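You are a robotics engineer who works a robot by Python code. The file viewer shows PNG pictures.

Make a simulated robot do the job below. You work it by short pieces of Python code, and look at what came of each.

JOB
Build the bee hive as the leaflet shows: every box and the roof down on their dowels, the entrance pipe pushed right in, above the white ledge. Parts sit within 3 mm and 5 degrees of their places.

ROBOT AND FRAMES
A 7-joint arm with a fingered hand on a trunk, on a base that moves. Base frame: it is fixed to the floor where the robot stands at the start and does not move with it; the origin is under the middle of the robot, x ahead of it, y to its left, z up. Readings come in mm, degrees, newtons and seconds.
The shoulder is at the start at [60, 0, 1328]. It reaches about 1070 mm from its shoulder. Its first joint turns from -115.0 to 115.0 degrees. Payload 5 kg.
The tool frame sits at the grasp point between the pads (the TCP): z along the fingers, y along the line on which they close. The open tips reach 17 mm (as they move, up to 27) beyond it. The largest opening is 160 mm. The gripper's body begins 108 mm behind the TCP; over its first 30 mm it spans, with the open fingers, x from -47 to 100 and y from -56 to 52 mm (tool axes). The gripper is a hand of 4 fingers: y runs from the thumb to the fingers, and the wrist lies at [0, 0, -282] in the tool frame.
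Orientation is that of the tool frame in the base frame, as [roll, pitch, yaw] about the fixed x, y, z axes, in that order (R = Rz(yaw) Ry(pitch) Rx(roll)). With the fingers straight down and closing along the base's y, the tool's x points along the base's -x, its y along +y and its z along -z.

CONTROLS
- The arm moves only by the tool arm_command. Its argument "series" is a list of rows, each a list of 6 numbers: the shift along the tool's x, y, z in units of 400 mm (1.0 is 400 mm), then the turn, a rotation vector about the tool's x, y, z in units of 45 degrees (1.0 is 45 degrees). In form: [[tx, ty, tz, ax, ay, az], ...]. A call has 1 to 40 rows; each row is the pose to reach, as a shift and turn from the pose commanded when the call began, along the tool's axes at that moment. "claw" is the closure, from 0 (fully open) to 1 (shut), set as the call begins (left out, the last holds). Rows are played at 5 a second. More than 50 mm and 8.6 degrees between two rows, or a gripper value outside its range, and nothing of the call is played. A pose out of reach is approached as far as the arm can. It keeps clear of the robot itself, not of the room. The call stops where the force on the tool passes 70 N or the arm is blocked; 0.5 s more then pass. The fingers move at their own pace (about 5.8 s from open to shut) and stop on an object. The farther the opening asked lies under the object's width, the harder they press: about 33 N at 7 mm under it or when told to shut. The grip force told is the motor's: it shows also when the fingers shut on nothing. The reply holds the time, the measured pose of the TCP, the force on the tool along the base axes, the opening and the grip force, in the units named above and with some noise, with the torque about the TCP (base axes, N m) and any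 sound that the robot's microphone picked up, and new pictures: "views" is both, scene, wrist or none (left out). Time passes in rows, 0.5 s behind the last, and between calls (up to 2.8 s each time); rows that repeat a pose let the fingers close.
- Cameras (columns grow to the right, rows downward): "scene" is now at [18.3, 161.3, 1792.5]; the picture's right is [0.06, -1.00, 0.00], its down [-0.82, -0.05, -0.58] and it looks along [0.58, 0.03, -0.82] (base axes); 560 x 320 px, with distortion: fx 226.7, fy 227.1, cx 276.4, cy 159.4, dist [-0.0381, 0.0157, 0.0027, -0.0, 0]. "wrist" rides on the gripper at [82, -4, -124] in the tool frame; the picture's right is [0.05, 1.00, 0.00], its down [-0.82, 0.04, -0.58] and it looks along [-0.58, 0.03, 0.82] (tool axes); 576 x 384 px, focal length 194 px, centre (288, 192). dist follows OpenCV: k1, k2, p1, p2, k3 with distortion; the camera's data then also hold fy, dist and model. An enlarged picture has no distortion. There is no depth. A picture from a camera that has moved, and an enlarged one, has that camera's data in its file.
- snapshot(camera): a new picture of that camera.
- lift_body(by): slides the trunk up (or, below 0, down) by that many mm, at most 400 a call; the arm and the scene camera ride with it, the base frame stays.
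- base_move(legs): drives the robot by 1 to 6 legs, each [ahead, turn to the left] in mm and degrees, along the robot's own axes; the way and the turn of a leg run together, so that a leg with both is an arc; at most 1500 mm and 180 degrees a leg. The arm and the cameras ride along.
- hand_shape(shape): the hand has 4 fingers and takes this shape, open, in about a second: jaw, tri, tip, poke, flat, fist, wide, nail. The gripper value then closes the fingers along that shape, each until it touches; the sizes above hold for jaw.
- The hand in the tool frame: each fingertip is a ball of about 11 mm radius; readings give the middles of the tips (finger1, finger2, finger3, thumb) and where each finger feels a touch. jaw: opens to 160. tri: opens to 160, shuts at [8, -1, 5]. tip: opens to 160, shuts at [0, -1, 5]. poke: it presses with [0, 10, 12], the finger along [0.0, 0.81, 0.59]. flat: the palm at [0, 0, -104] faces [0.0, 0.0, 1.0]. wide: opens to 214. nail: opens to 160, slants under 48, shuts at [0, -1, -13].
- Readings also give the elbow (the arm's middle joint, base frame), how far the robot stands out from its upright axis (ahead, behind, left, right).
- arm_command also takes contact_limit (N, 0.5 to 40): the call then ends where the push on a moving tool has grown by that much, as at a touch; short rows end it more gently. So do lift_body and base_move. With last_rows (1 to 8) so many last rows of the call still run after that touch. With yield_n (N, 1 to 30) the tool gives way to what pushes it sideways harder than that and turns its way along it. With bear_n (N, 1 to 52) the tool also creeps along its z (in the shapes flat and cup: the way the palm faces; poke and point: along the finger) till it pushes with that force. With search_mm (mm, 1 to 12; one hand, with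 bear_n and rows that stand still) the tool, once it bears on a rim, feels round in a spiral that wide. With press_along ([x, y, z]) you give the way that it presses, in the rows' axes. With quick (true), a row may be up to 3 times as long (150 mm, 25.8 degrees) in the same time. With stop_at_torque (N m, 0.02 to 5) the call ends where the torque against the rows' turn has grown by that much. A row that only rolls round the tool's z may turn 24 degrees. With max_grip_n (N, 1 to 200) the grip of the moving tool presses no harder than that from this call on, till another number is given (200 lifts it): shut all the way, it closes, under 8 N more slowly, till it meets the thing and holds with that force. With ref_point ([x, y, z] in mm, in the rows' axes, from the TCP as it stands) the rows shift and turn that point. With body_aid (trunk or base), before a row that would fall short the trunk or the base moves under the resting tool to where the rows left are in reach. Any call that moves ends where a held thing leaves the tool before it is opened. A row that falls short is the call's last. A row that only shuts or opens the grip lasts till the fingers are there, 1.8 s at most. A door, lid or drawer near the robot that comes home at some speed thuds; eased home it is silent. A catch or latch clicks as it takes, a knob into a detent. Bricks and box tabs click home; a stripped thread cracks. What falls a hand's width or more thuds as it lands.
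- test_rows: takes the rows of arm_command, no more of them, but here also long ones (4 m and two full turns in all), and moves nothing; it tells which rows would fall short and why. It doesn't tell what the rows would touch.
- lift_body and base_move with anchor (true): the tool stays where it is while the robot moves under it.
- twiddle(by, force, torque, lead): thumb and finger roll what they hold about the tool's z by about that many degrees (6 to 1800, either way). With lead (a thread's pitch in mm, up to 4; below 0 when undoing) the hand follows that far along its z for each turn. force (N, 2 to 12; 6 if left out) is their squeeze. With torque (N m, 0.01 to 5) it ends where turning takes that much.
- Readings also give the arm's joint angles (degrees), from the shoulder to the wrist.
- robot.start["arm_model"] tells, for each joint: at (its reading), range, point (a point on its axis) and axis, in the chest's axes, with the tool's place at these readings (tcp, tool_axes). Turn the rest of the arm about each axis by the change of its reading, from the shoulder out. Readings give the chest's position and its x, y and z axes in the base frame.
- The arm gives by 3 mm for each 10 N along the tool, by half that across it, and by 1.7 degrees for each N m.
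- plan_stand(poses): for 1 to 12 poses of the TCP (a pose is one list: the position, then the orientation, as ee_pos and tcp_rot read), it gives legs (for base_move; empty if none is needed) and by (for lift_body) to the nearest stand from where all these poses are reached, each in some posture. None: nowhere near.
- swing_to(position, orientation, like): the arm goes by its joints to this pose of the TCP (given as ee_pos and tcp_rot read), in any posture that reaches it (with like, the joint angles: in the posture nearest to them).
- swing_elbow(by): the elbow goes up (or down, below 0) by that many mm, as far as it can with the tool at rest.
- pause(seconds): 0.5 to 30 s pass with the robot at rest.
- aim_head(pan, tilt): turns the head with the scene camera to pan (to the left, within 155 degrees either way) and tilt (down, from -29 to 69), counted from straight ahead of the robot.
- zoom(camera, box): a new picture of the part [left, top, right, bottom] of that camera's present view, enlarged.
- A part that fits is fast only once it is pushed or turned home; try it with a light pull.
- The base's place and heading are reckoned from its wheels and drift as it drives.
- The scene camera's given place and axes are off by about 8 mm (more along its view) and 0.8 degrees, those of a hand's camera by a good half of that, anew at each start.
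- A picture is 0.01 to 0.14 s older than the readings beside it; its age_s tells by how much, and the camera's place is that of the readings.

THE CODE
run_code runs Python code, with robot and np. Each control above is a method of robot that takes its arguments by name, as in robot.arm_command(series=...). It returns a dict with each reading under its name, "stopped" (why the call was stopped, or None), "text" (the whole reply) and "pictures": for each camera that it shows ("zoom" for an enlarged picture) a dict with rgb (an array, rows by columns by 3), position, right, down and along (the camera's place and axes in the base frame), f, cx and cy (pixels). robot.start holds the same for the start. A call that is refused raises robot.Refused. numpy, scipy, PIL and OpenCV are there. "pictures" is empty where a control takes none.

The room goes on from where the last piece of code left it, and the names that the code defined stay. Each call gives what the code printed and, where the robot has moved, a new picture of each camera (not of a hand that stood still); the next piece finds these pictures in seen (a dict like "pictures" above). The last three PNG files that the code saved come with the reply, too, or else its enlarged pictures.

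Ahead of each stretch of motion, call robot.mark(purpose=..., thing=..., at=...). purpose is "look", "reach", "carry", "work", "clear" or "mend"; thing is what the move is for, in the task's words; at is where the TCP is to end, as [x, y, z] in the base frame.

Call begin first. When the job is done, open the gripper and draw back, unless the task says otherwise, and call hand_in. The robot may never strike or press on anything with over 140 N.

Request:
begin()

```text
The code runs in /workdir/runs/start0.
time_s: 0.0
ee_pos: [451.1, -262.3, 1200.6]
tcp_rot: [-180.0, -0.1, 180.0]
contact_force: [-0.2, 0.0, 0.3]
moment: [0.0, -0.01, -0.01]
finger_gap: 160.1
gripper_force: 0.1
shape: jaw
fingertips: [[30.3, 90.7, 7.1], [-0.2, 90.5, 7.0], [-30.4, 89.7, 7.0], [-0.3, -91.8, 3.2]]
joint angles: [25.9, 14.8, -8.9, 113.0, -13.6, 61.3, -142.8]
elbow: [181.2, -65.4, 1693.4]
trunk travel left (down, up): [-937.0, 53.0]
robot x, y, heading: [-1.4, -1.2, 0.1]
stands out: [519.0, 302.0, 345.0, 370.0]
chest position: [1.0, -0.3, 1328.7]
chest axes: [[1.0, 0.0, 0.0], [0.0, 1.0, 0.0], [0.0, 0.0, 1.0]]
head pan, tilt: [3.4, 54.7]
at 0 s; pictures: scene, wrist
```

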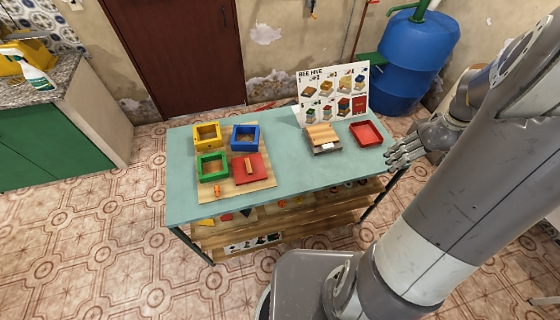

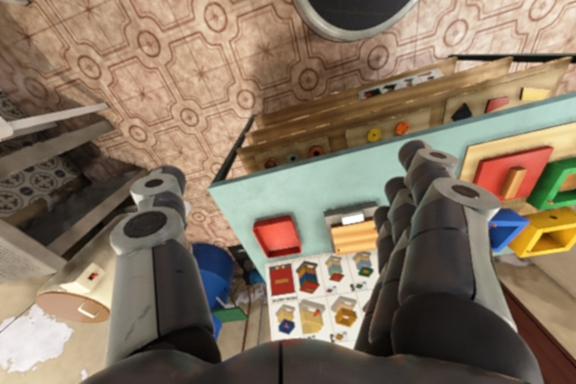

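```python
from PIL import Image
import json
print({k:(v if k not in('pictures',) else None) for k,v in robot.start.items()})
for k,p in robot.start['pictures'].items(): print(k,{a:b for a,b in p.items() if a!='rgb'})
def Z(cam,box,name):
    r=robot.zoom(camera=cam,box=box); p=r['pictures']['zoom']; Image.fromarray(p['rgb']).save(name+'.png'); print(name,p['rgb'].shape,{a:b for a,b in p.items() if a!='rgb'}); return p
zl=Z('scene',[285,55,385,135],'leaf')
zp=Z('scene',[185,110,285,210],'parts')
zb=Z('scene',[295,110,395,170],'base')
```

```text
{'stopped': None, 'text': 'time_s: 0.0\nee_pos: [451.1, -262.3, 1200.6]\ntcp_rot: [-180.0, -0.1, 180.0]\ncontact_force: [-0.2, 0.0, 0.3]\nmoment: [0.0, -0.01, -0.01]\nfinger_gap: 160.1\ngripper_force: 0.1\nshape: jaw\nfingertips: [[30.3, 90.7, 7.1], [-0.2, 90.5, 7.0], [-30.4, 89.7, 7.0], [-0.3, -91.8, 3.2]]\njoint angles: [25.9, 14.8, -8.9, 113.0, -13.6, 61.3, -142.8]\nelbow: [181.2, -65.4, 1693.4]\ntrunk travel left (down, up): [-937.0, 53.0]\nrobot x, y, heading: [-1.4, -1.2, 0.1]\nstands out: [519.0, 302.0, 345.0, 370.0]\nchest position: [1.0, -0.3, 1328.7]\nchest axes: [[1.0, 0.0, 0.0], [0.0, 1.0, 0.0], [0.0, 0.0, 1.0]]\nhead pan, tilt: [3.4, 54.7]', 'time_s': 0.0, 'ee_pos': [451.1, -262.3, 1200.6], 'tcp_rot': [-180.0, -0.1, 180.0], 'contact_force': [-0.2, 0.0, 0.3], 'moment': [0.0, -0.01, -0.01], 'finger_gap': 160.1, 'gripper_force': 0.1, 'shape': 'jaw', 'fingertips': [[30.3, 90.7, 7.1], [-0.2, 90.5, 7.0], [-30.4, 89.7, 7.0], [-0.3, -91.8, 3.2]], 'joint angles': [25.9, 14.8, -8.9, 113.0, -13.6, 61.3, -142.8], 'elbow': [181.2, -65.4, 1693.4], 'trunk travel left (down, up)': [-937.0, 53.0], 'robot x, y, heading': [-1.4, -1.2, 0.1], 'stands out': [519.0, 302.0, 345.0, 370.0], 'chest position': [1.0, -0.3, 1328.7], 'chest axes':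 [[1.0, 0.0, 0.0], [0.0, 1.0, 0.0], [0.0, 0.0, 1.0]], 'head pan, tilt': [3.4, 54.7], 'pictures': None, 'arm_model': {'at': [25.87, 14.83, -8.93, 113.01, -13.61, 61.27, -142.77], 'range': [[-112.0, 112.0], [-18.0, 155.0], [-147.0, 147.0], [2.0, 147.0], [-164.0, 164.0], [-164.0, 164.0], [-172.0, 172.0]], 'point': [[60.0, 0.0, -99.9], [59.9, 0.0, 0.1], [86.7, -13.0, 112.3], [180.3, -65.2, 364.1], [281.3, -136.8, 318.5], [451.9, -262.1, 155.3], [452.0, -262.1, 85.3]], 'axis': [[0.0, 0.0, -1.0], [0.4364, 0.8998, 0.0], [0.2303, -0.1117, 0.9667], [0.5662, 0.8233, -0.0397], [0.6385, -0.4685, -0.6106], [0.6896, 0.5239, -0.5], [0.0001, 0.0001, -1.0]], 'slides': [False, False, False, False, False, False, False], 'tcp': [452.0, -262.0, -126.4], 'tool_axes': [[-1.0, 0.0001, -0.0001], [0.0001, 1.0, 0.0001], [0.0001, 0.0001, -1.0]]}}
scene {'position': array([  18.3,  161.3, 1792.5]), 'right': array([ 0.0598, -0.9982,  0.    ]), 'down': array([-0.8152, -0.0489, -0.5772]), 'along': array([ 0.5761,  0.0345, -0.8166]), 'f': 226.7, 'cx': 276.4, 'cy': 159.4, 'fy': 227.1, 'dist': array([-0.0381,  0.0157,  0.0027, -0.    ,  0.    ]), 'model': 'radial', 'age_s': 0.031}
wrist {'position': array([ 371. , -265.5, 1325.3]), 'right': array([-5.230e-02,  9.987e-01,  6.000e-04]), 'down': array([0.8155, 0.0423, 0.5772]), 'along': array([ 0.5764,  0.0307, -0.8165]), 'f': 194.2, 'cx': 288.0, 'cy': 192.0, 'age_s': 0.032}
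leaf (318, 560, 3) {'position': array([  18.3,  161.3, 1792.5]), 'right': array([ 0.0598, -0.9982,  0.    ]), 'down': array([-0.8152, -0.0489, -0.5772]), 'along': array([ 0.5761,  0.0345, -0.8166]), 'f': 880.8, 'cx': 48.7, 'cy': 412.7, 'age_s': 0.031}
parts (318, 560, 3) {'position': array([  18.3,  161.3, 1792.5]), 'right': array([ 0.0598, -0.9982,  0.    ]), 'down': array([-0.8152, -0.0489, -0.5772]), 'along': array([ 0.5761,  0.0345, -0.8166]), 'f': 716.9, 'cx': 412.0, 'cy': 157.7, 'age_s': 0.031}
base (318, 560, 3) {'position': array([  18.3,  161.3, 1792.5]), 'right': array([ 0.0598, -0.9982,  0.    ]), 'down': array([-0.8152, -0.0489, -0.5772]), 'along': array([ 0.5761,  0.0345, -0.8166]), 'f': 1187.2, 'cx': -83.0, 'cy': 262.6, 'age_s': 0.031}
at 0 s; pictures: leaf.png, parts.png, base.png
```

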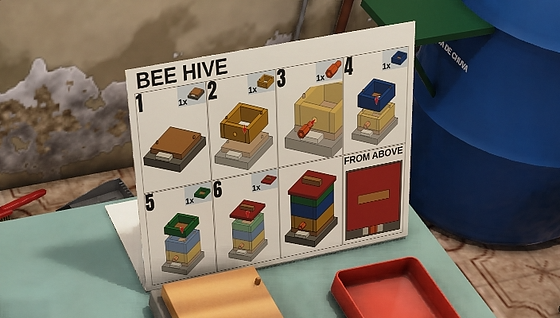

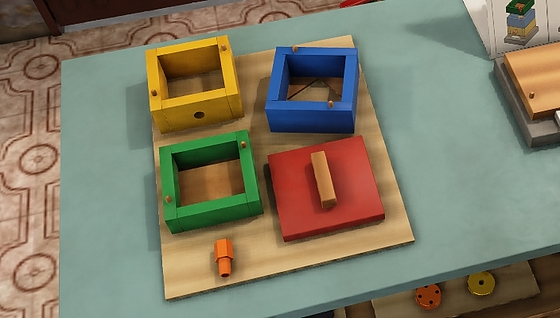

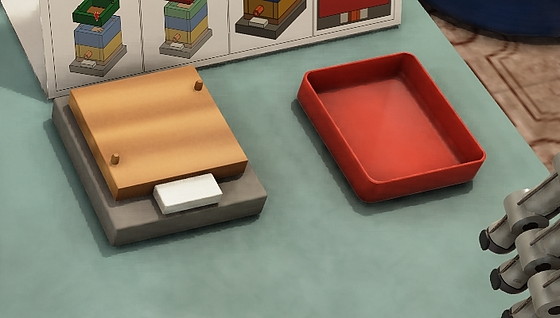

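```python
def Z(cam,box,name,up=2):
    r=robot.zoom(camera=cam,box=box); p=r['pictures']['zoom']; im=Image.fromarray(p['rgb']); 
    if up!=1: im=im.resize((im.width*up,im.height*up),Image.BICUBIC)
    im.save(name+'.png'); print(name,p['rgb'].shape,p['f'],p['cx'],p['cy']); return p
a=Z('scene',[296,68,336,102],'leaf1')
a=Z('scene',[332,62,372,98],'leaf2')
a=Z('scene',[298,95,370,125],'leaf3')
```

```text
leaf1 (318, 560, 3) 2076.9 -86.1 845.9
leaf2 (318, 560, 3) 1942.5 -375.3 847.2
leaf3 (318, 560, 3) 1740.5 -166.2 541.1
at 0 s; pictures: leaf1.png, leaf2.png, leaf3.png
```

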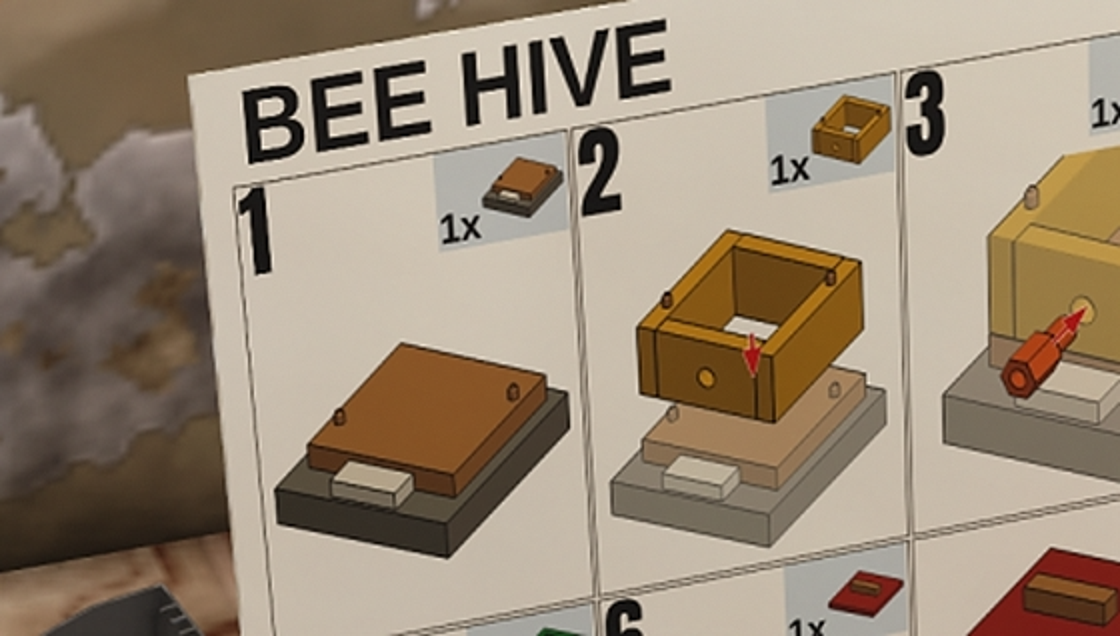

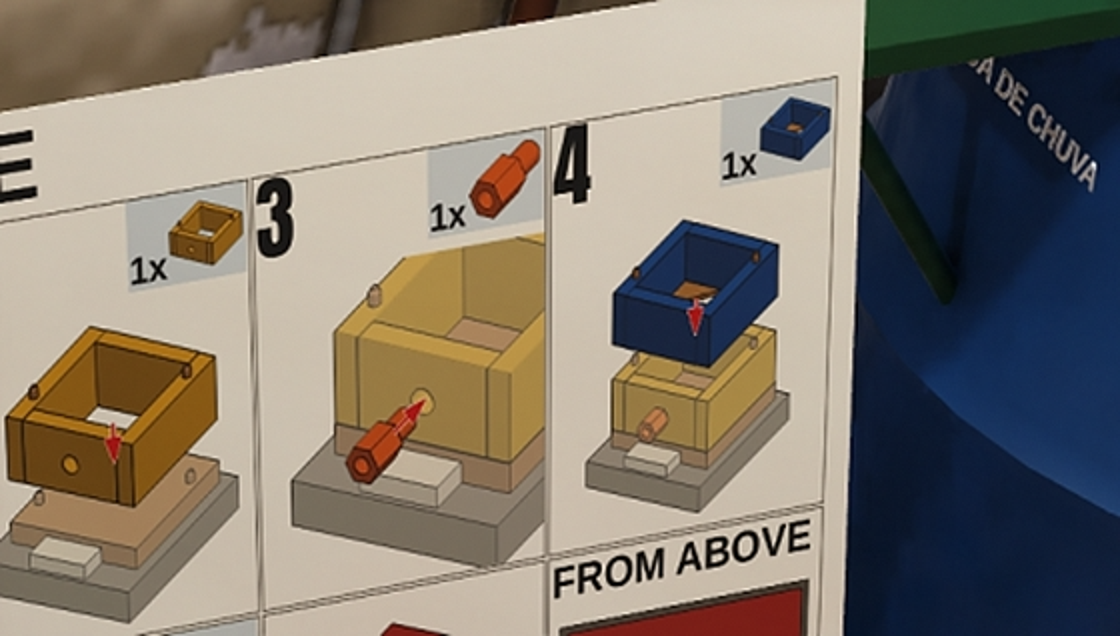

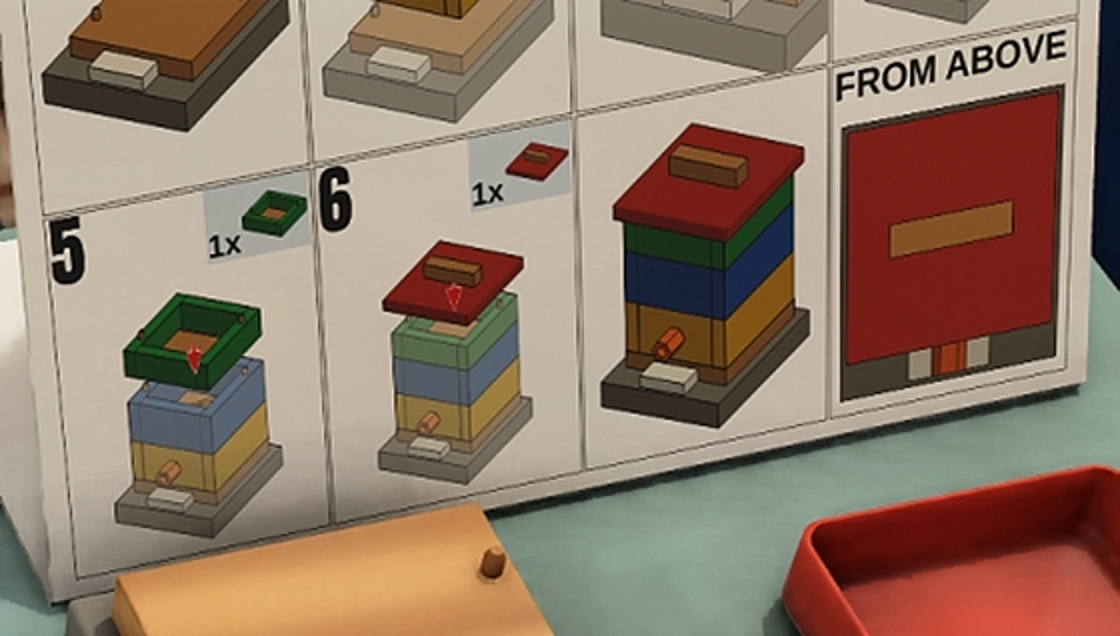

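```python
zy=Z('scene',[186,117,230,153],'yel')
zbl=Z('scene',[224,117,268,155],'blu')
zg=Z('scene',[190,148,234,186],'grn')
```

```text
yel (318, 560, 3) 1986.8 882.9 374.7
blu (318, 560, 3) 1891.8 534.4 354.8
grn (318, 560, 3) 1891.8 819.5 96.1
at 0 s; pictures: yel.png, blu.png, grn.png
```

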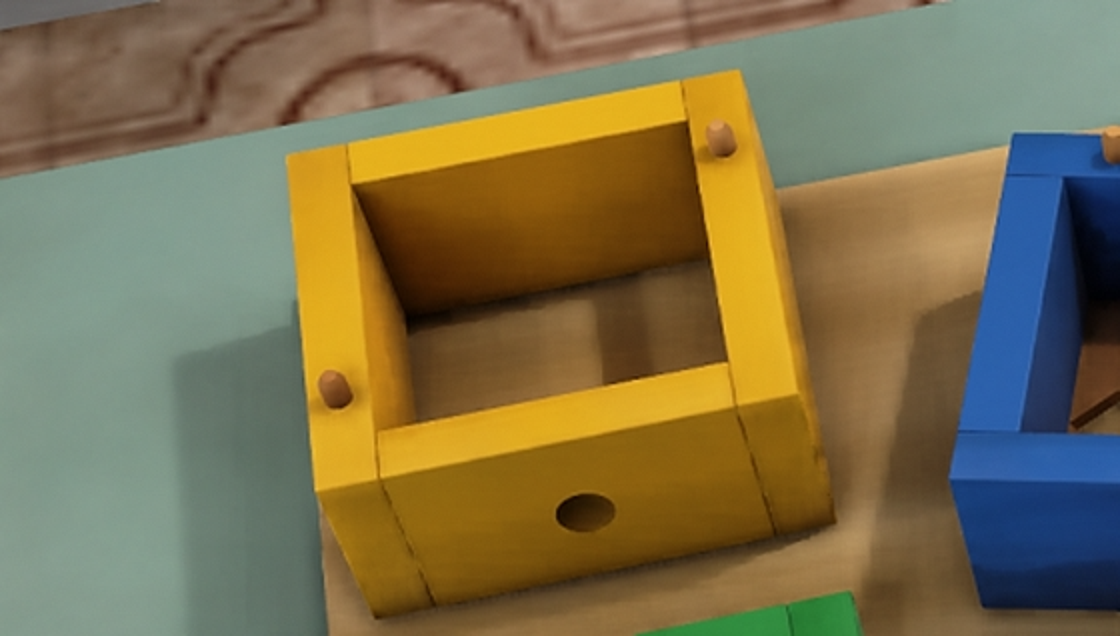

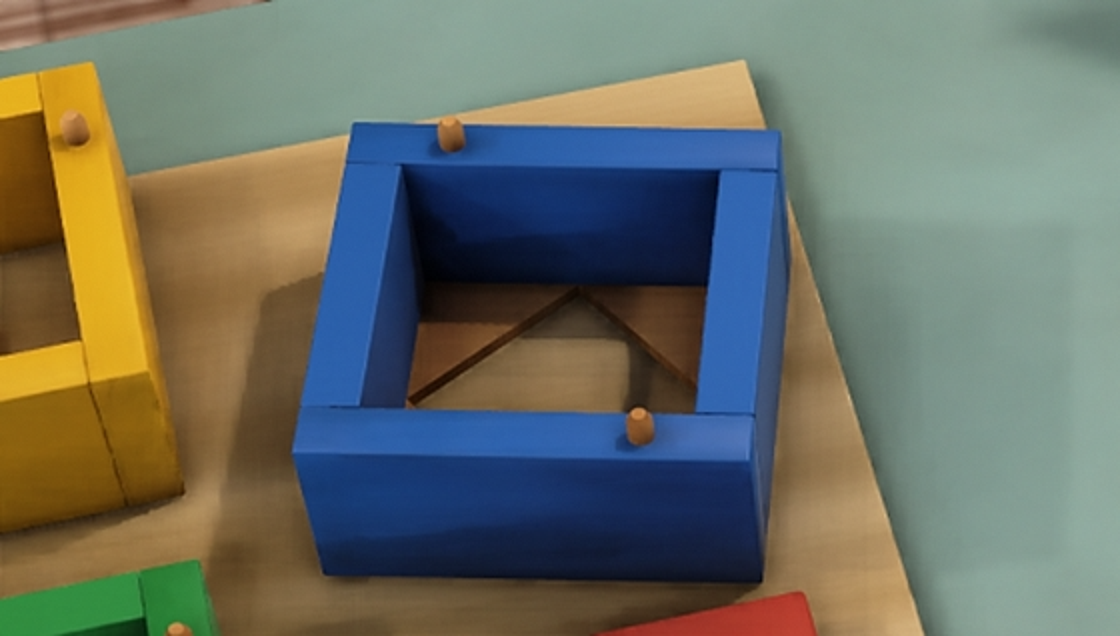

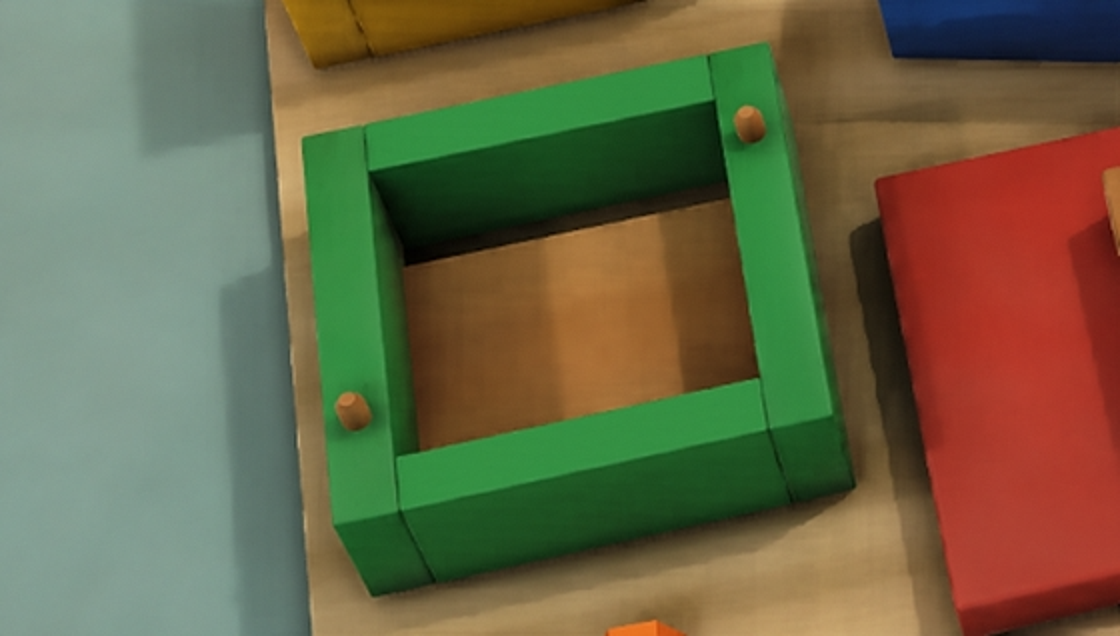

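```python
zr=Z('scene',[226,148,272,188],'roof')
zpi=Z('scene',[200,178,236,204],'pipe')
zba=Z('scene',[300,118,346,158],'base')
```

```text
roof (318, 560, 3) 1801.7 497.9 90.8
pipe (318, 560, 3) 2771.4 996.3 -227.1
base (318, 560, 3) 1794.3 -90.5 329.2
at 0 s; pictures: roof.png, pipe.png, base.png
```

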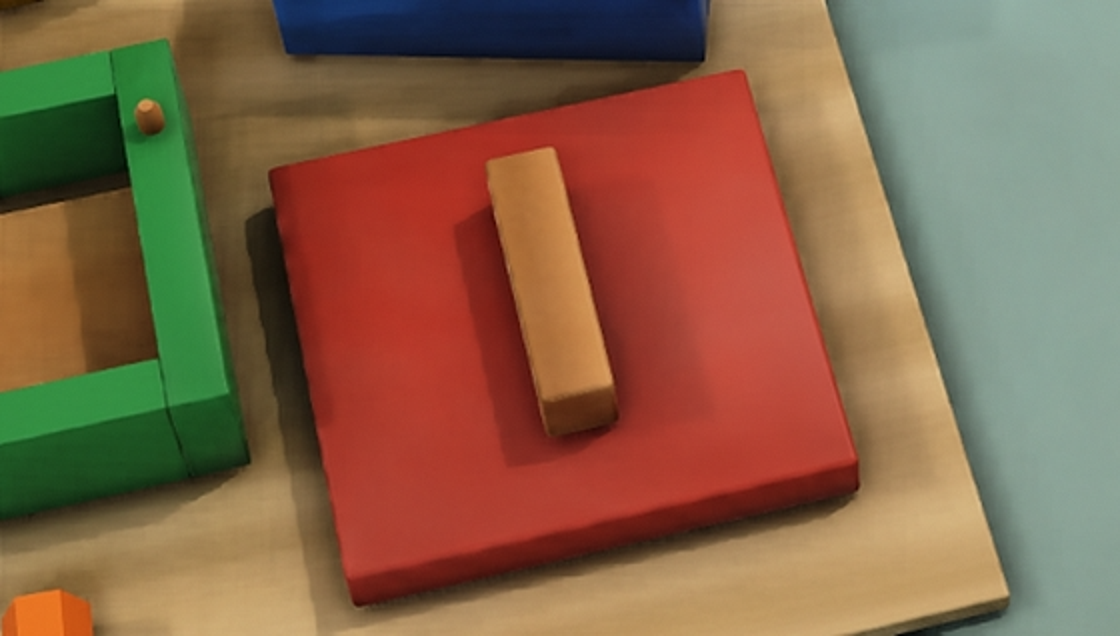

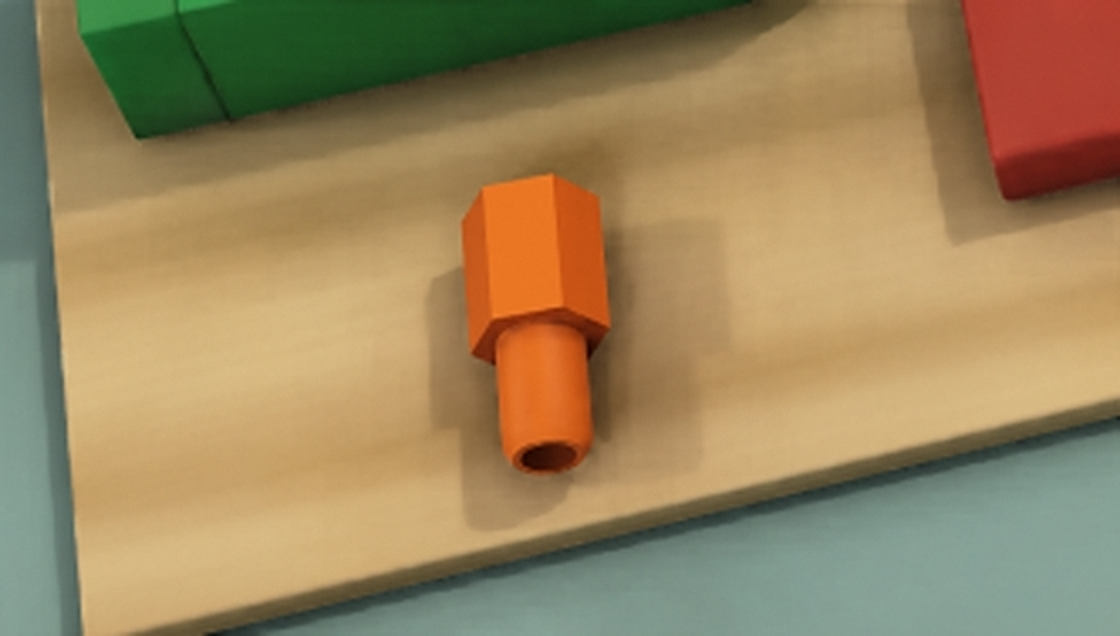

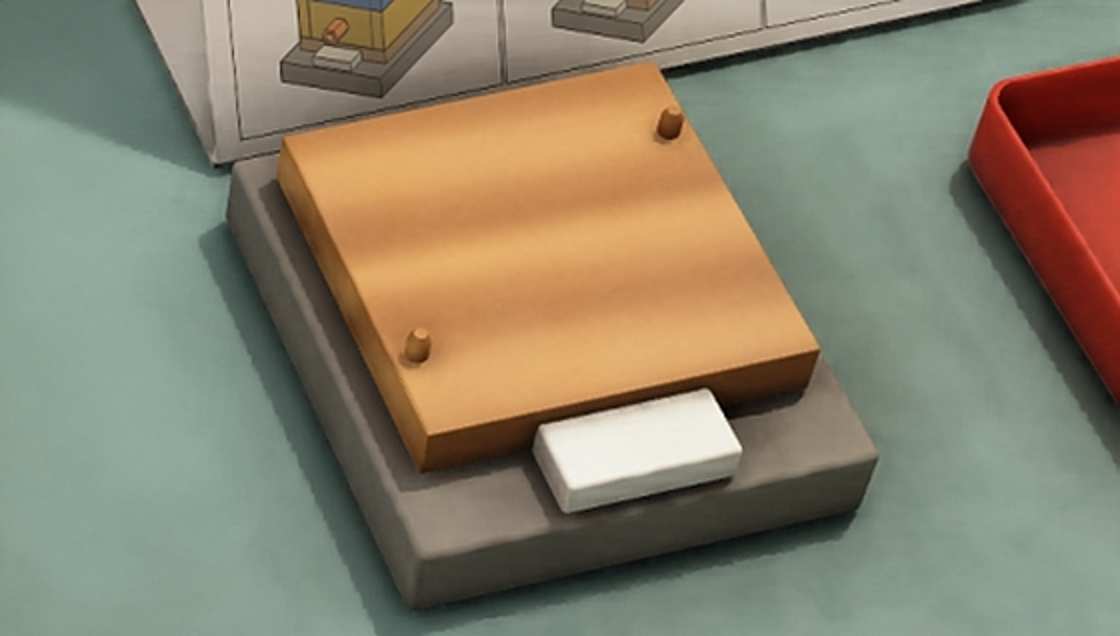

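```python
wb=Z('wrist',[315,195,395,260],'wbase')
wr=Z('wrist',[465,135,565,210],'wroof')
wy=Z('wrist',[490,190,576,265],'wyel')
```

```text
wbase (384, 576, 3) 1147.0 -107.8 -17.7
wroof (384, 576, 3) 994.1 -874.2 291.8
wyel (384, 576, 3) 994.1 -898.6 10.2
at 0 s; pictures: wbase.png, wroof.png, wyel.png
```

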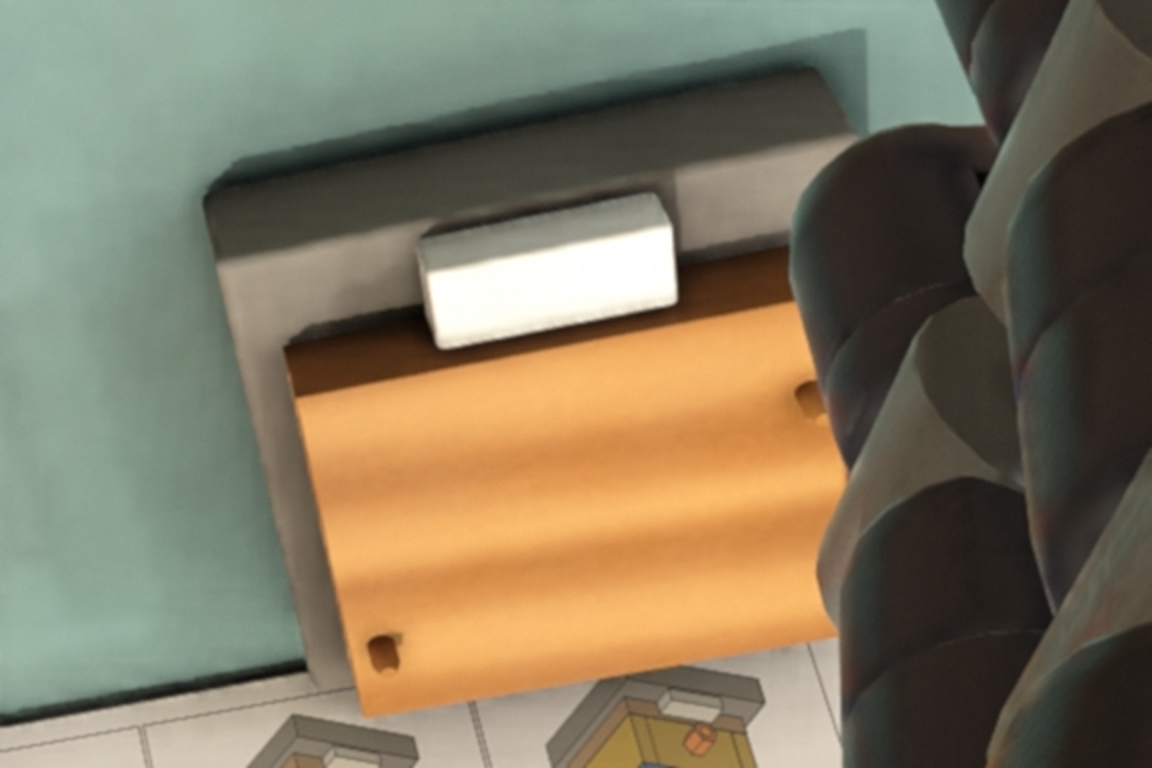

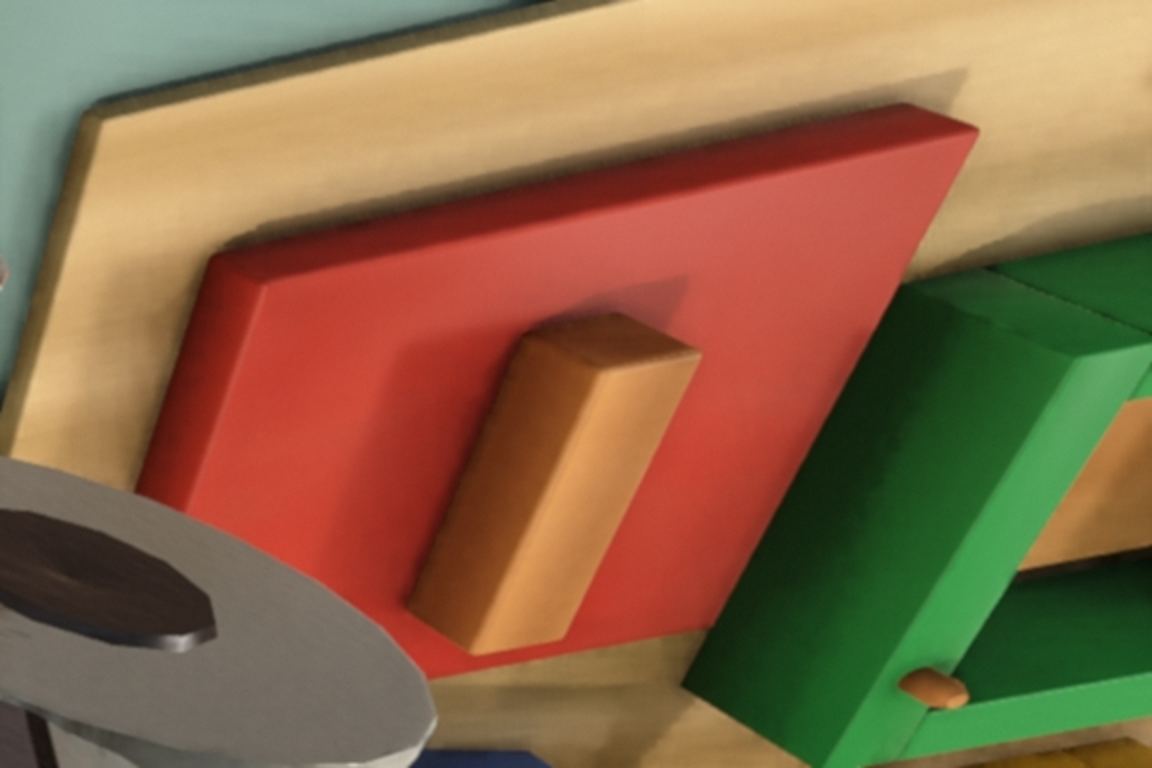

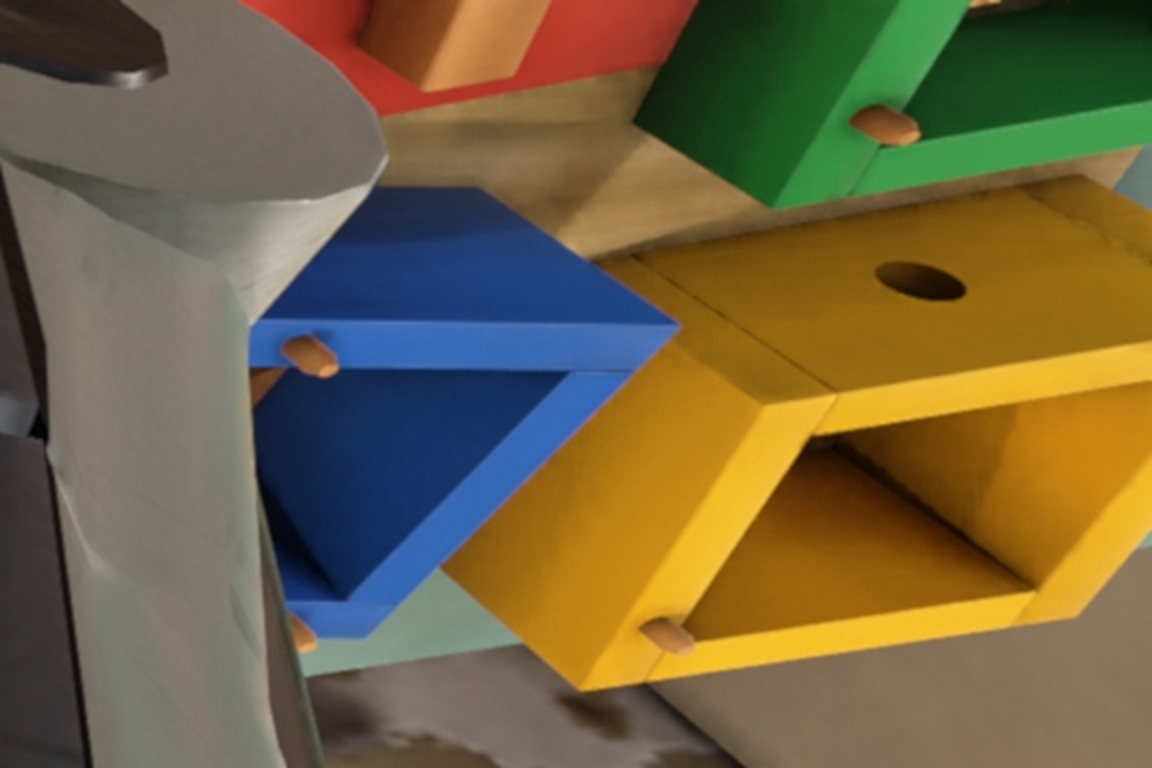

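```python
np.set_printoptions(precision=1,suppress=True,linewidth=160)
def ray(p,U,V,s=2):
    u=U/s;v=V/s
    d=np.array(p['along'])+np.array(p['right'])*(u-p['cx'])/p['f']+np.array(p['down'])*(v-p['cy'])/p.get('fy',p['f'])
    return np.array(p['position'],float),d/np.linalg.norm(d)
def tri(*rs):
    A=np.zeros((3,3));b=np.zeros(3)
    for o,d in rs:
        M=np.eye(3)-np.outer(d,d);A+=M;b+=M@o
    x=np.linalg.solve(A,b)
    return x,[float(np.linalg.norm(np.cross(x-o,d))) for o,d in rs]
def onz(p,U,V,z,s=2):
    o,d=ray(p,U,V,s);return o+d*(z-o[2])/d[2]
def proj(p,X,s=2):
    X=np.array(X,float)-p['position'];z=X@p['along']
    return np.stack([p['cx']+p['f']*(X@p['right'])/z,p['cy']+p.get('fy',p['f'])*(X@p['down'])/z],-1)*s
pairs={
'base FR top':((zba,819,350),(wb,297,397)),
'base BR top':((zba,656,60),(wb,365,717)),
'base FR bot':((zba,808,388),(wb,286,346)),
'ledge BR':((zba,710,390),(wb,440,349)),
'ledge BL':((zba,540,426),(wb,677,303)),
'slab FR bot':((zba,858,511),(wb,205,198)),
'slab FL bot':((zba,411,608),(wb,815,67)),
'roof FR top':((zr,856,461),(wr,266,283)),
'roof FL top':((zr,347,577),(wr,979,129)),
'roof FL bot':((zr,355,606),(wr,908,102)),
'handle FL':((zr,541,400),(wr,702,353)),
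'handle BR':((zr,554,147),(wr,471,655)),
'grn FR top':((zg,834,417),(wr,1076,357)),
'grn BR top':((zg,769,43),(wy,775,209)),
'yel FR top':((zy,799,395),(wy,764,404)),
'yel BR top':((zy,739,69),(wy,582,690)),
'yel BL top':((zy,286,156),(wy,1078,616)),
'blu FL top':((zbl,293,452),(wy,680,325)),
'blu BL top':((zbl,353,122),(wy,364,637)),
'blu FL bot':((zbl,324,574),(wy,480,188)),
'hole':((zy,585,512),(wy,920,281)),
}
for k,(a,b) in pairs.items():
    x,e=tri(ray(*a),ray(*b));print(k,x,np.round(e,1))
```

```text
base FR top [ 781.7 -114.1  915.2] [4. 4.]
base BR top [906.6 -71.8 916.3] [3.9 3.9]
base FR bot [ 780.2 -114.2  898.4] [4.3 4.3]
ledge BR [768.3 -79.5 909.5] [4.4 4.4]
ledge BL [750.4 -24.4 909. ] [4.2 4.2]
slab FR bot [ 755.7 -134.5  868.5] [5.4 5.4]
slab FL bot [708.   12.5 866.2] [4.2 4.2]
roof FR top [560.7 235.1 886.2] [4.5 4.5]
roof FL top [514.5 378.1 884.2] [4.5 4.5]
roof FL bot [513.9 378.  868.7] [4.7 4.7]
handle FL [563.6 326.  907. ] [4.7 4.7]
handle BR [653.2 333.6 907.3] [4.6 4.6]
grn FR top [560.2 416.6 906.3] [4.8 4.8]
grn BR top [687.2 458.8 907.1] [4.7 4.7]
yel FR top [742.7 481.2 925.8] [4.6 4.6]
yel BR top [869.7 524.9 926.4] [4.7 4.7]
yel BL top [827.3 653.7 925.2] [5. 5.]
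blu FL top [713.7 432.  926.8] [4.4 4.4]
blu BL top [847.6 436.6 926.8] [4.4 4.4]
blu FL bot [713.8 432.4 868. ] [4.8 4.8]
hole [721.7 546.2 893.8] [4.7 4.7]
at 0 s; pictures: none, as the robot has not moved
```

```python
zh=Z('scene',[375,105,475,180],'hand')
zt=Z('scene',[150,160,420,320],'tab')
s0=robot.start['pictures']['scene']
Image.fromarray(robot.start['pictures']['wrist']['rgb']).resize((1152,768),Image.BICUBIC).save('w0.png')
```

```text
hand (318, 560, 3) 940.8 -347.6 232.8
tab (318, 560, 3) 444.2 262.6 -0.7
at 0 s; pictures: hand.png, tab.png, w0.png
```

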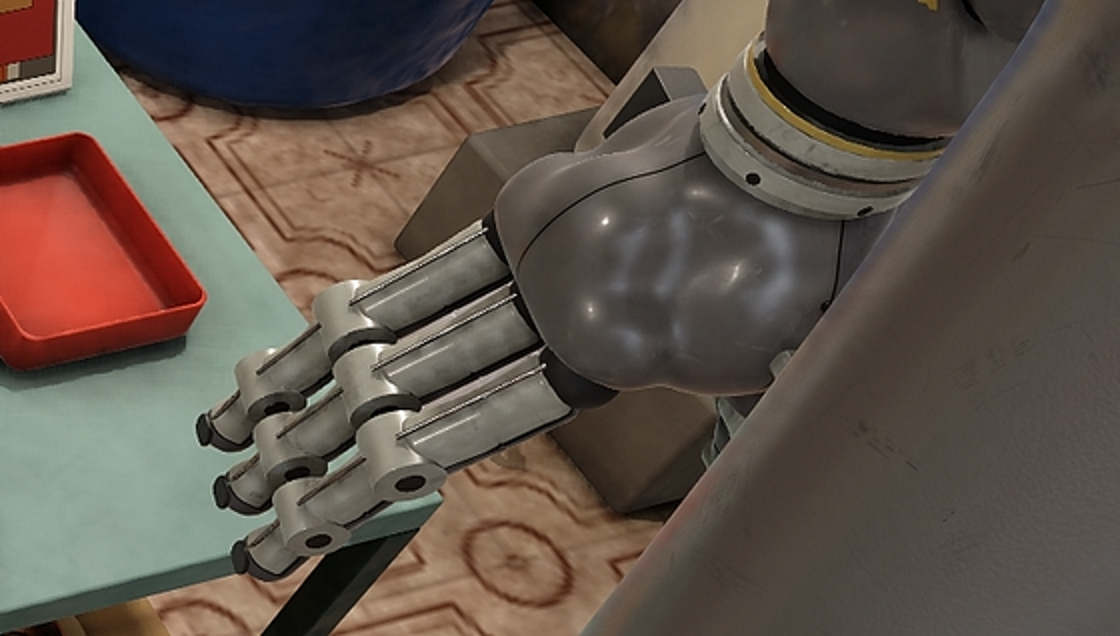

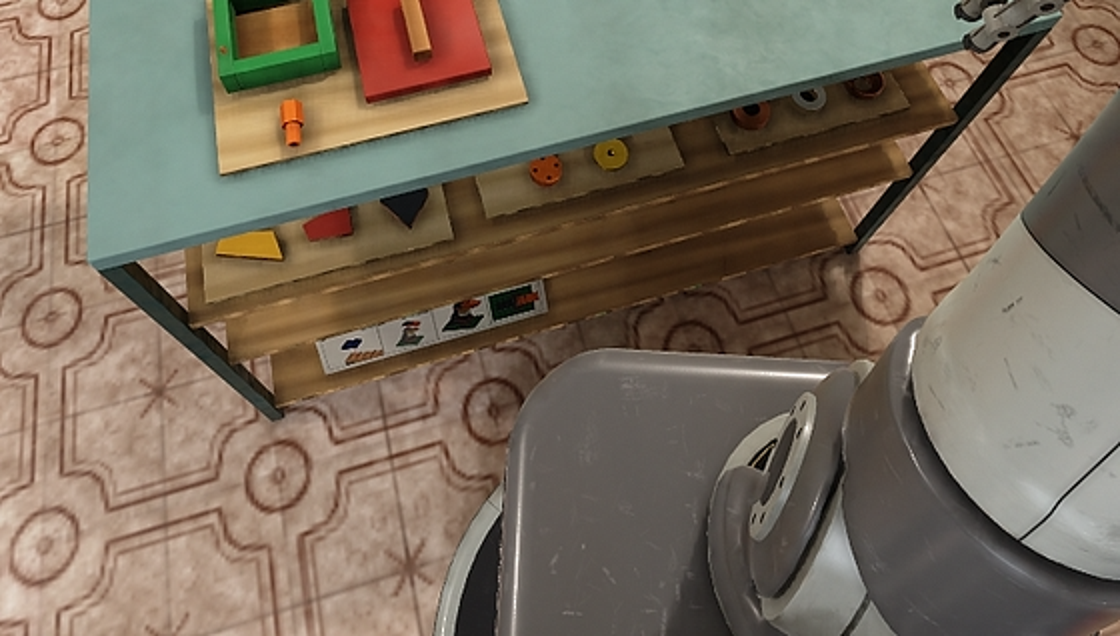

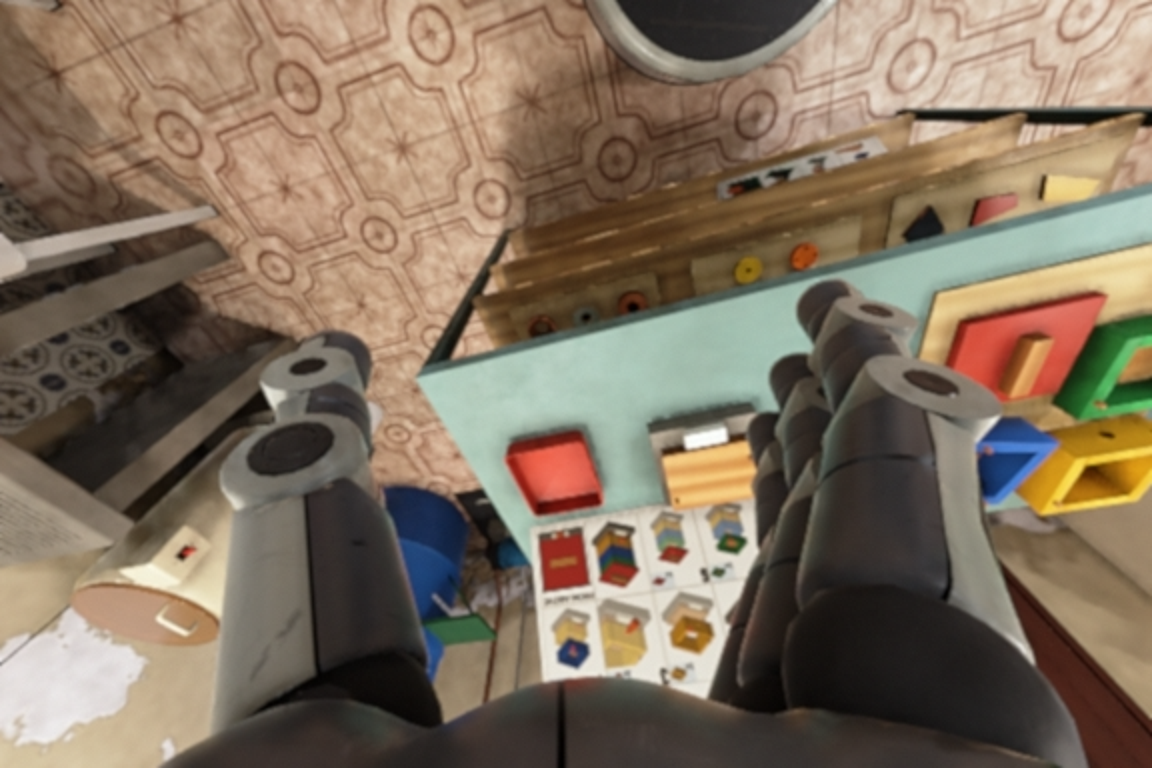

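```python
from scipy.spatial.transform import Rotation as Rot
from scipy.optimize import least_squares
def RM(rpy): return Rot.from_euler('xyz',rpy,degrees=True).as_matrix()
w0=robot.start['pictures']['wrist']
R0=RM(robot.start['tcp_rot']);P0=np.array(robot.start['ee_pos'])
def toolpt(p,U,V,x):
    o,d=ray(p,U,V);o=R0.T@(o-P0);d=R0.T@d;return o+d*(x-o[0])/d[0]
for U,V,x in [(930,382,42),(875,310,42),(830,308,30),(290,448,13),(308,366,13),(340,355,0)]: print(toolpt(w0,U,V,x))
for U,V,x in [(410,484,42),(318,541,42),(262,555,30)]: print('s',toolpt(zh,U,V,x))
print('cam in tool',R0.T@(w0['position']-P0))
for a,b in [((930,382),(410,484)),((875,310),(318,541))]:
    x,e=tri(ray(w0,*a),ray(zh,*b));print(R0.T@(x-P0),e)
print('table',onz(zt,88,262,864),onz(zt,1062,12,864),onz(w0,418,376,864))
print('leg',onz(zt,275,420,0),onz(zt,852,254,0),onz(w0,505,230,0))
for z in (0,100,200,300): print('base front',onz(w0,700,83,z))
print('chest front',onz(zt,700,352,1200),onz(zt,505,500,1200))
print('yel',[onz(zy,*q,926) for q in [(315,491),(799,395),(739,69),(286,156),(337,398),(722,148)]])
print('blu',[onz(zbl,*q,926) for q in [(293,452),(751,462),(781,130),(353,122),(640,436),(452,143)]])
print('grn',[onz(zg,*q,906.5) for q in [(333,524),(834,417),(769,43),(302,138),(355,420),(751,133)]])
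print('roof',[onz(zr,*q,885) for q in [(347,577),(856,461),(744,69),(269,169)]])
print('base',[onz(zba,*q,915.5) for q in [(427,435),(819,350),(656,60),(285,137),(416,355),(668,131)]])
print('pipe',[onz(zpi,*q,888) for q in [(483,187),(553,174),(562,306),(491,319)]],onz(zpi,548,457,878))
```

```text
[ 42.   65.3 -65. ]
[ 42.   76.1 -31.8]
[30.  85.3 -3. ]
[ 13.  -65.8 -59.9]
[ 13.  -80.4 -26.1]
[  0.  -88.    1.2]
s [ 42.   65.7 -59. ]
s [ 42.   80.7 -21.7]
s [30.  86.2  6.9]
cam in tool [  80.3   -3.2 -124.6]
[ 42.3  67.3 -62.2] [1.6987426757520139, 1.698742675752007]
[ 40.9  81.7 -23.8] [2.1231961472782084, 2.1231961472782266]
table [305.  641.9 864. ] [ 693.3 -479.3  864. ] [ 694.4 -475.1  864. ]
leg [302. 642.   0.] [ 681.9 -471.3    0. ] [ 703.9 -479.3    0. ]
base front [295.2  66.7   0. ]
base front [300.9  41.7 100. ]
base front [306.6  16.6 200. ]
base front [312.3  -8.5 300. ]
chest front [ 167.6   58.6 1200. ] [  77.8  176.7 1200. ]
yel [array([693.7, 608.6, 926. ]), array([736.6, 480.4, 926. ]), array([863.6, 524.4, 926. ]), array([819.7, 651.9, 926. ]), array([727.6, 611.5, 926. ]), array([830.8, 522.7, 926. ])]
blu [array([708.7, 431.6, 926. ]), array([713. , 296.5, 926. ]), array([847. , 301.6, 926. ]), array([842.4, 436.6, 926. ]), array([720.9, 330.3, 926. ]), array([835.3, 404. , 926. ])]
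grn [array([512.8, 544.2, 906.5]), array([554.5, 415.3, 906.5]), array([681.8, 458.1, 906.5]), array([639.4, 586.5, 906.5]), array([545.6, 546.7, 906.5]), array([648.9, 457. , 906.5])]
roof [array([509.1, 376.7, 885. ]), array([556.2, 234.5, 885. ]), array([697.2, 281.5, 885. ]), array([649.9, 424.2, 885. ])]
base [array([733.9,  13.5, 915.5]), array([ 776.2, -112.5,  915.5]), array([902.2, -70.2, 915.5]), array([858.9,  56. , 915.5]), array([766.4,  15.8, 915.5]), array([869.3, -71.8, 915.5])]
pipe [array([494.9, 469.2, 888. ]), array([498.4, 456.9, 888. ]), array([471.5, 449.5, 888. ]), array([468.2, 461.9, 888. ])] [446.2 448.9 878. ]
at 0 s; pictures: none, as the robot has not moved
```

```python
def yawR(y): return Rot.from_euler('z',y,degrees=True).as_matrix()@np.diag([-1.,1,-1])
def rpy(R): return [float(a) for a in Rot.from_matrix(R).as_euler('xyz',degrees=True)]
poses=[[781,567,915]+rpy(yawR(18.7)),[781,567,1030]+rpy(yawR(18.7)),[821,-29,960]+rpy(yawR(18.7)),[821,-29,1160]+rpy(yawR(-71.3)),[485,459,880]+rpy(yawR(-165)),[730,-60,945]+rpy(yawR(18.7)),[780,367,915]+rpy(yawR(2))]
print(robot.plan_stand(poses=poses)['text'])
c,s=np.cos(np.radians(18.7)),np.sin(np.radians(18.7))
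for q in [onz(zba,217,165,864),onz(zba,668,72,864)]: print(q,(q[0]-818)*c+(q[1]+28)*s)
x,e=tri(ray(zl,124,69),ray(zl,124,69)) if 0 else (None,None)
```

```text
legs: [[0.0, 45.0], [212.1, 0.0], [0.0, -45.0]]
by: 0.0
[893.4  73.8 864. ] 104.02493195903622
[948.3 -87.7 864. ] 104.30333638195968
at 0 s; pictures: scene, wrist
```

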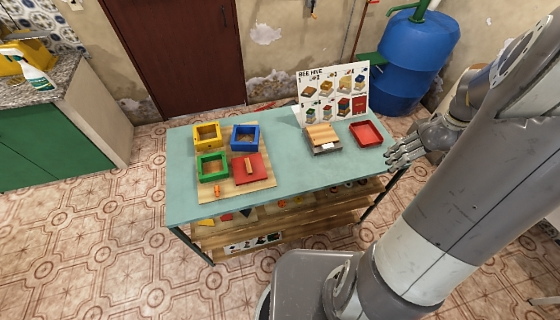

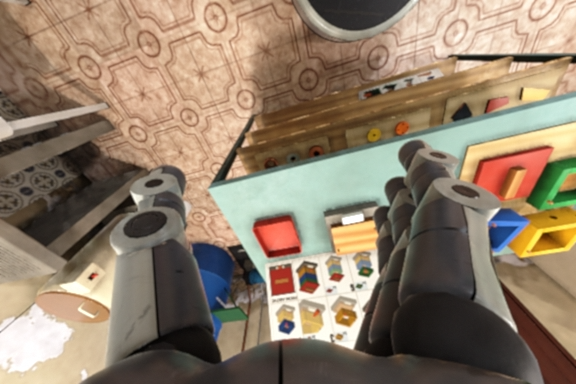

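```python
robot.mark(purpose='reach',thing='yellow box',at=[781,567,915])
r=robot.base_move(legs=[[0,47],[172,0],[0,-32]])
print(r['text'])
last=r
```

```text
time_s: 5.2
ee_pos: [621.8, -24.6, 1202.1]
tcp_rot: [180.0, 0.0, -166.1]
contact_force: [-0.6, -0.5, 0.1]
moment: [-0.02, -0.01, -0.01]
finger_gap: 160.1
gripper_force: 0.1
shape: jaw
fingertips: [[30.3, 90.6, 6.2], [-0.2, 90.2, 7.1], [-29.6, 90.1, 5.8], [-0.3, -91.8, 3.2]]
joint angles: [25.9, 14.8, -8.9, 113.1, -13.6, 61.2, -142.7]
elbow: [308.9, 99.4, 1689.3]
trunk travel left (down, up): [-937.0, 53.0]
robot x, y, heading: [117.0, 117.5, 13.9]
stands out: [519.0, 302.0, 345.0, 369.0]
chest position: [120.0, 121.2, 1328.1]
chest axes: [[0.9706, 0.2408, -0.0001], [-0.2408, 0.9706, -0.0002], [0.0001, 0.0003, 1.0]]
head pan, tilt: [3.4, 54.7]
at 5 s; pictures: scene, wrist
```

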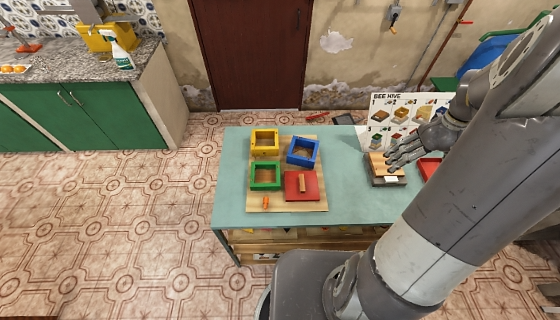

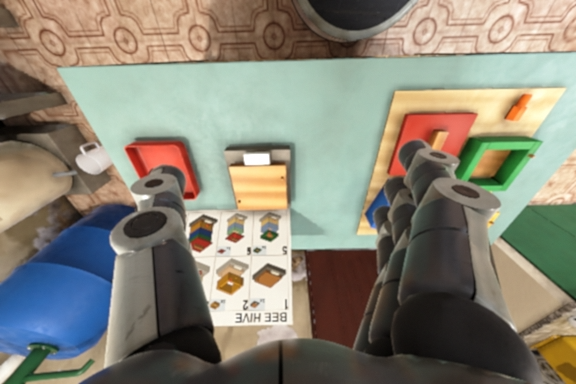

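```python
for i in range(4):
    r=robot.snapshot(camera='wrist');p=r['pictures']['wrist'];print(r.get('time_s'),r.get('ee_pos'),r.get('tcp_rot'),p['position'],p['along'].tolist())
print(r['text'])
w1b=Z('wrist',[215,140,305,215],'w1b')
w1p=Z('wrist',[475,80,570,144],'w1p')
w1g=Z('wrist',[450,130,548,195],'w1g')
```

```text
None None None [ 543.6  -46.1 1325.4] [0.5539, 0.1682, -0.8154]
None None None [ 543.6  -46.1 1325.4] [0.5539, 0.1682, -0.8154]
None None None [ 543.6  -46.1 1325.4] [0.5539, 0.1682, -0.8154]
None None None [ 543.6  -46.1 1325.4] [0.5539, 0.1682, -0.8154]
taken
w1b (384, 576, 3) 994.1 431.4 266.2
w1p (384, 576, 3) 1165.0 -1119.0 672.0
w1g (384, 576, 3) 1141.2 -952.2 365.4
at 5 s; pictures: w1b.png, w1p.png, w1g.png
```

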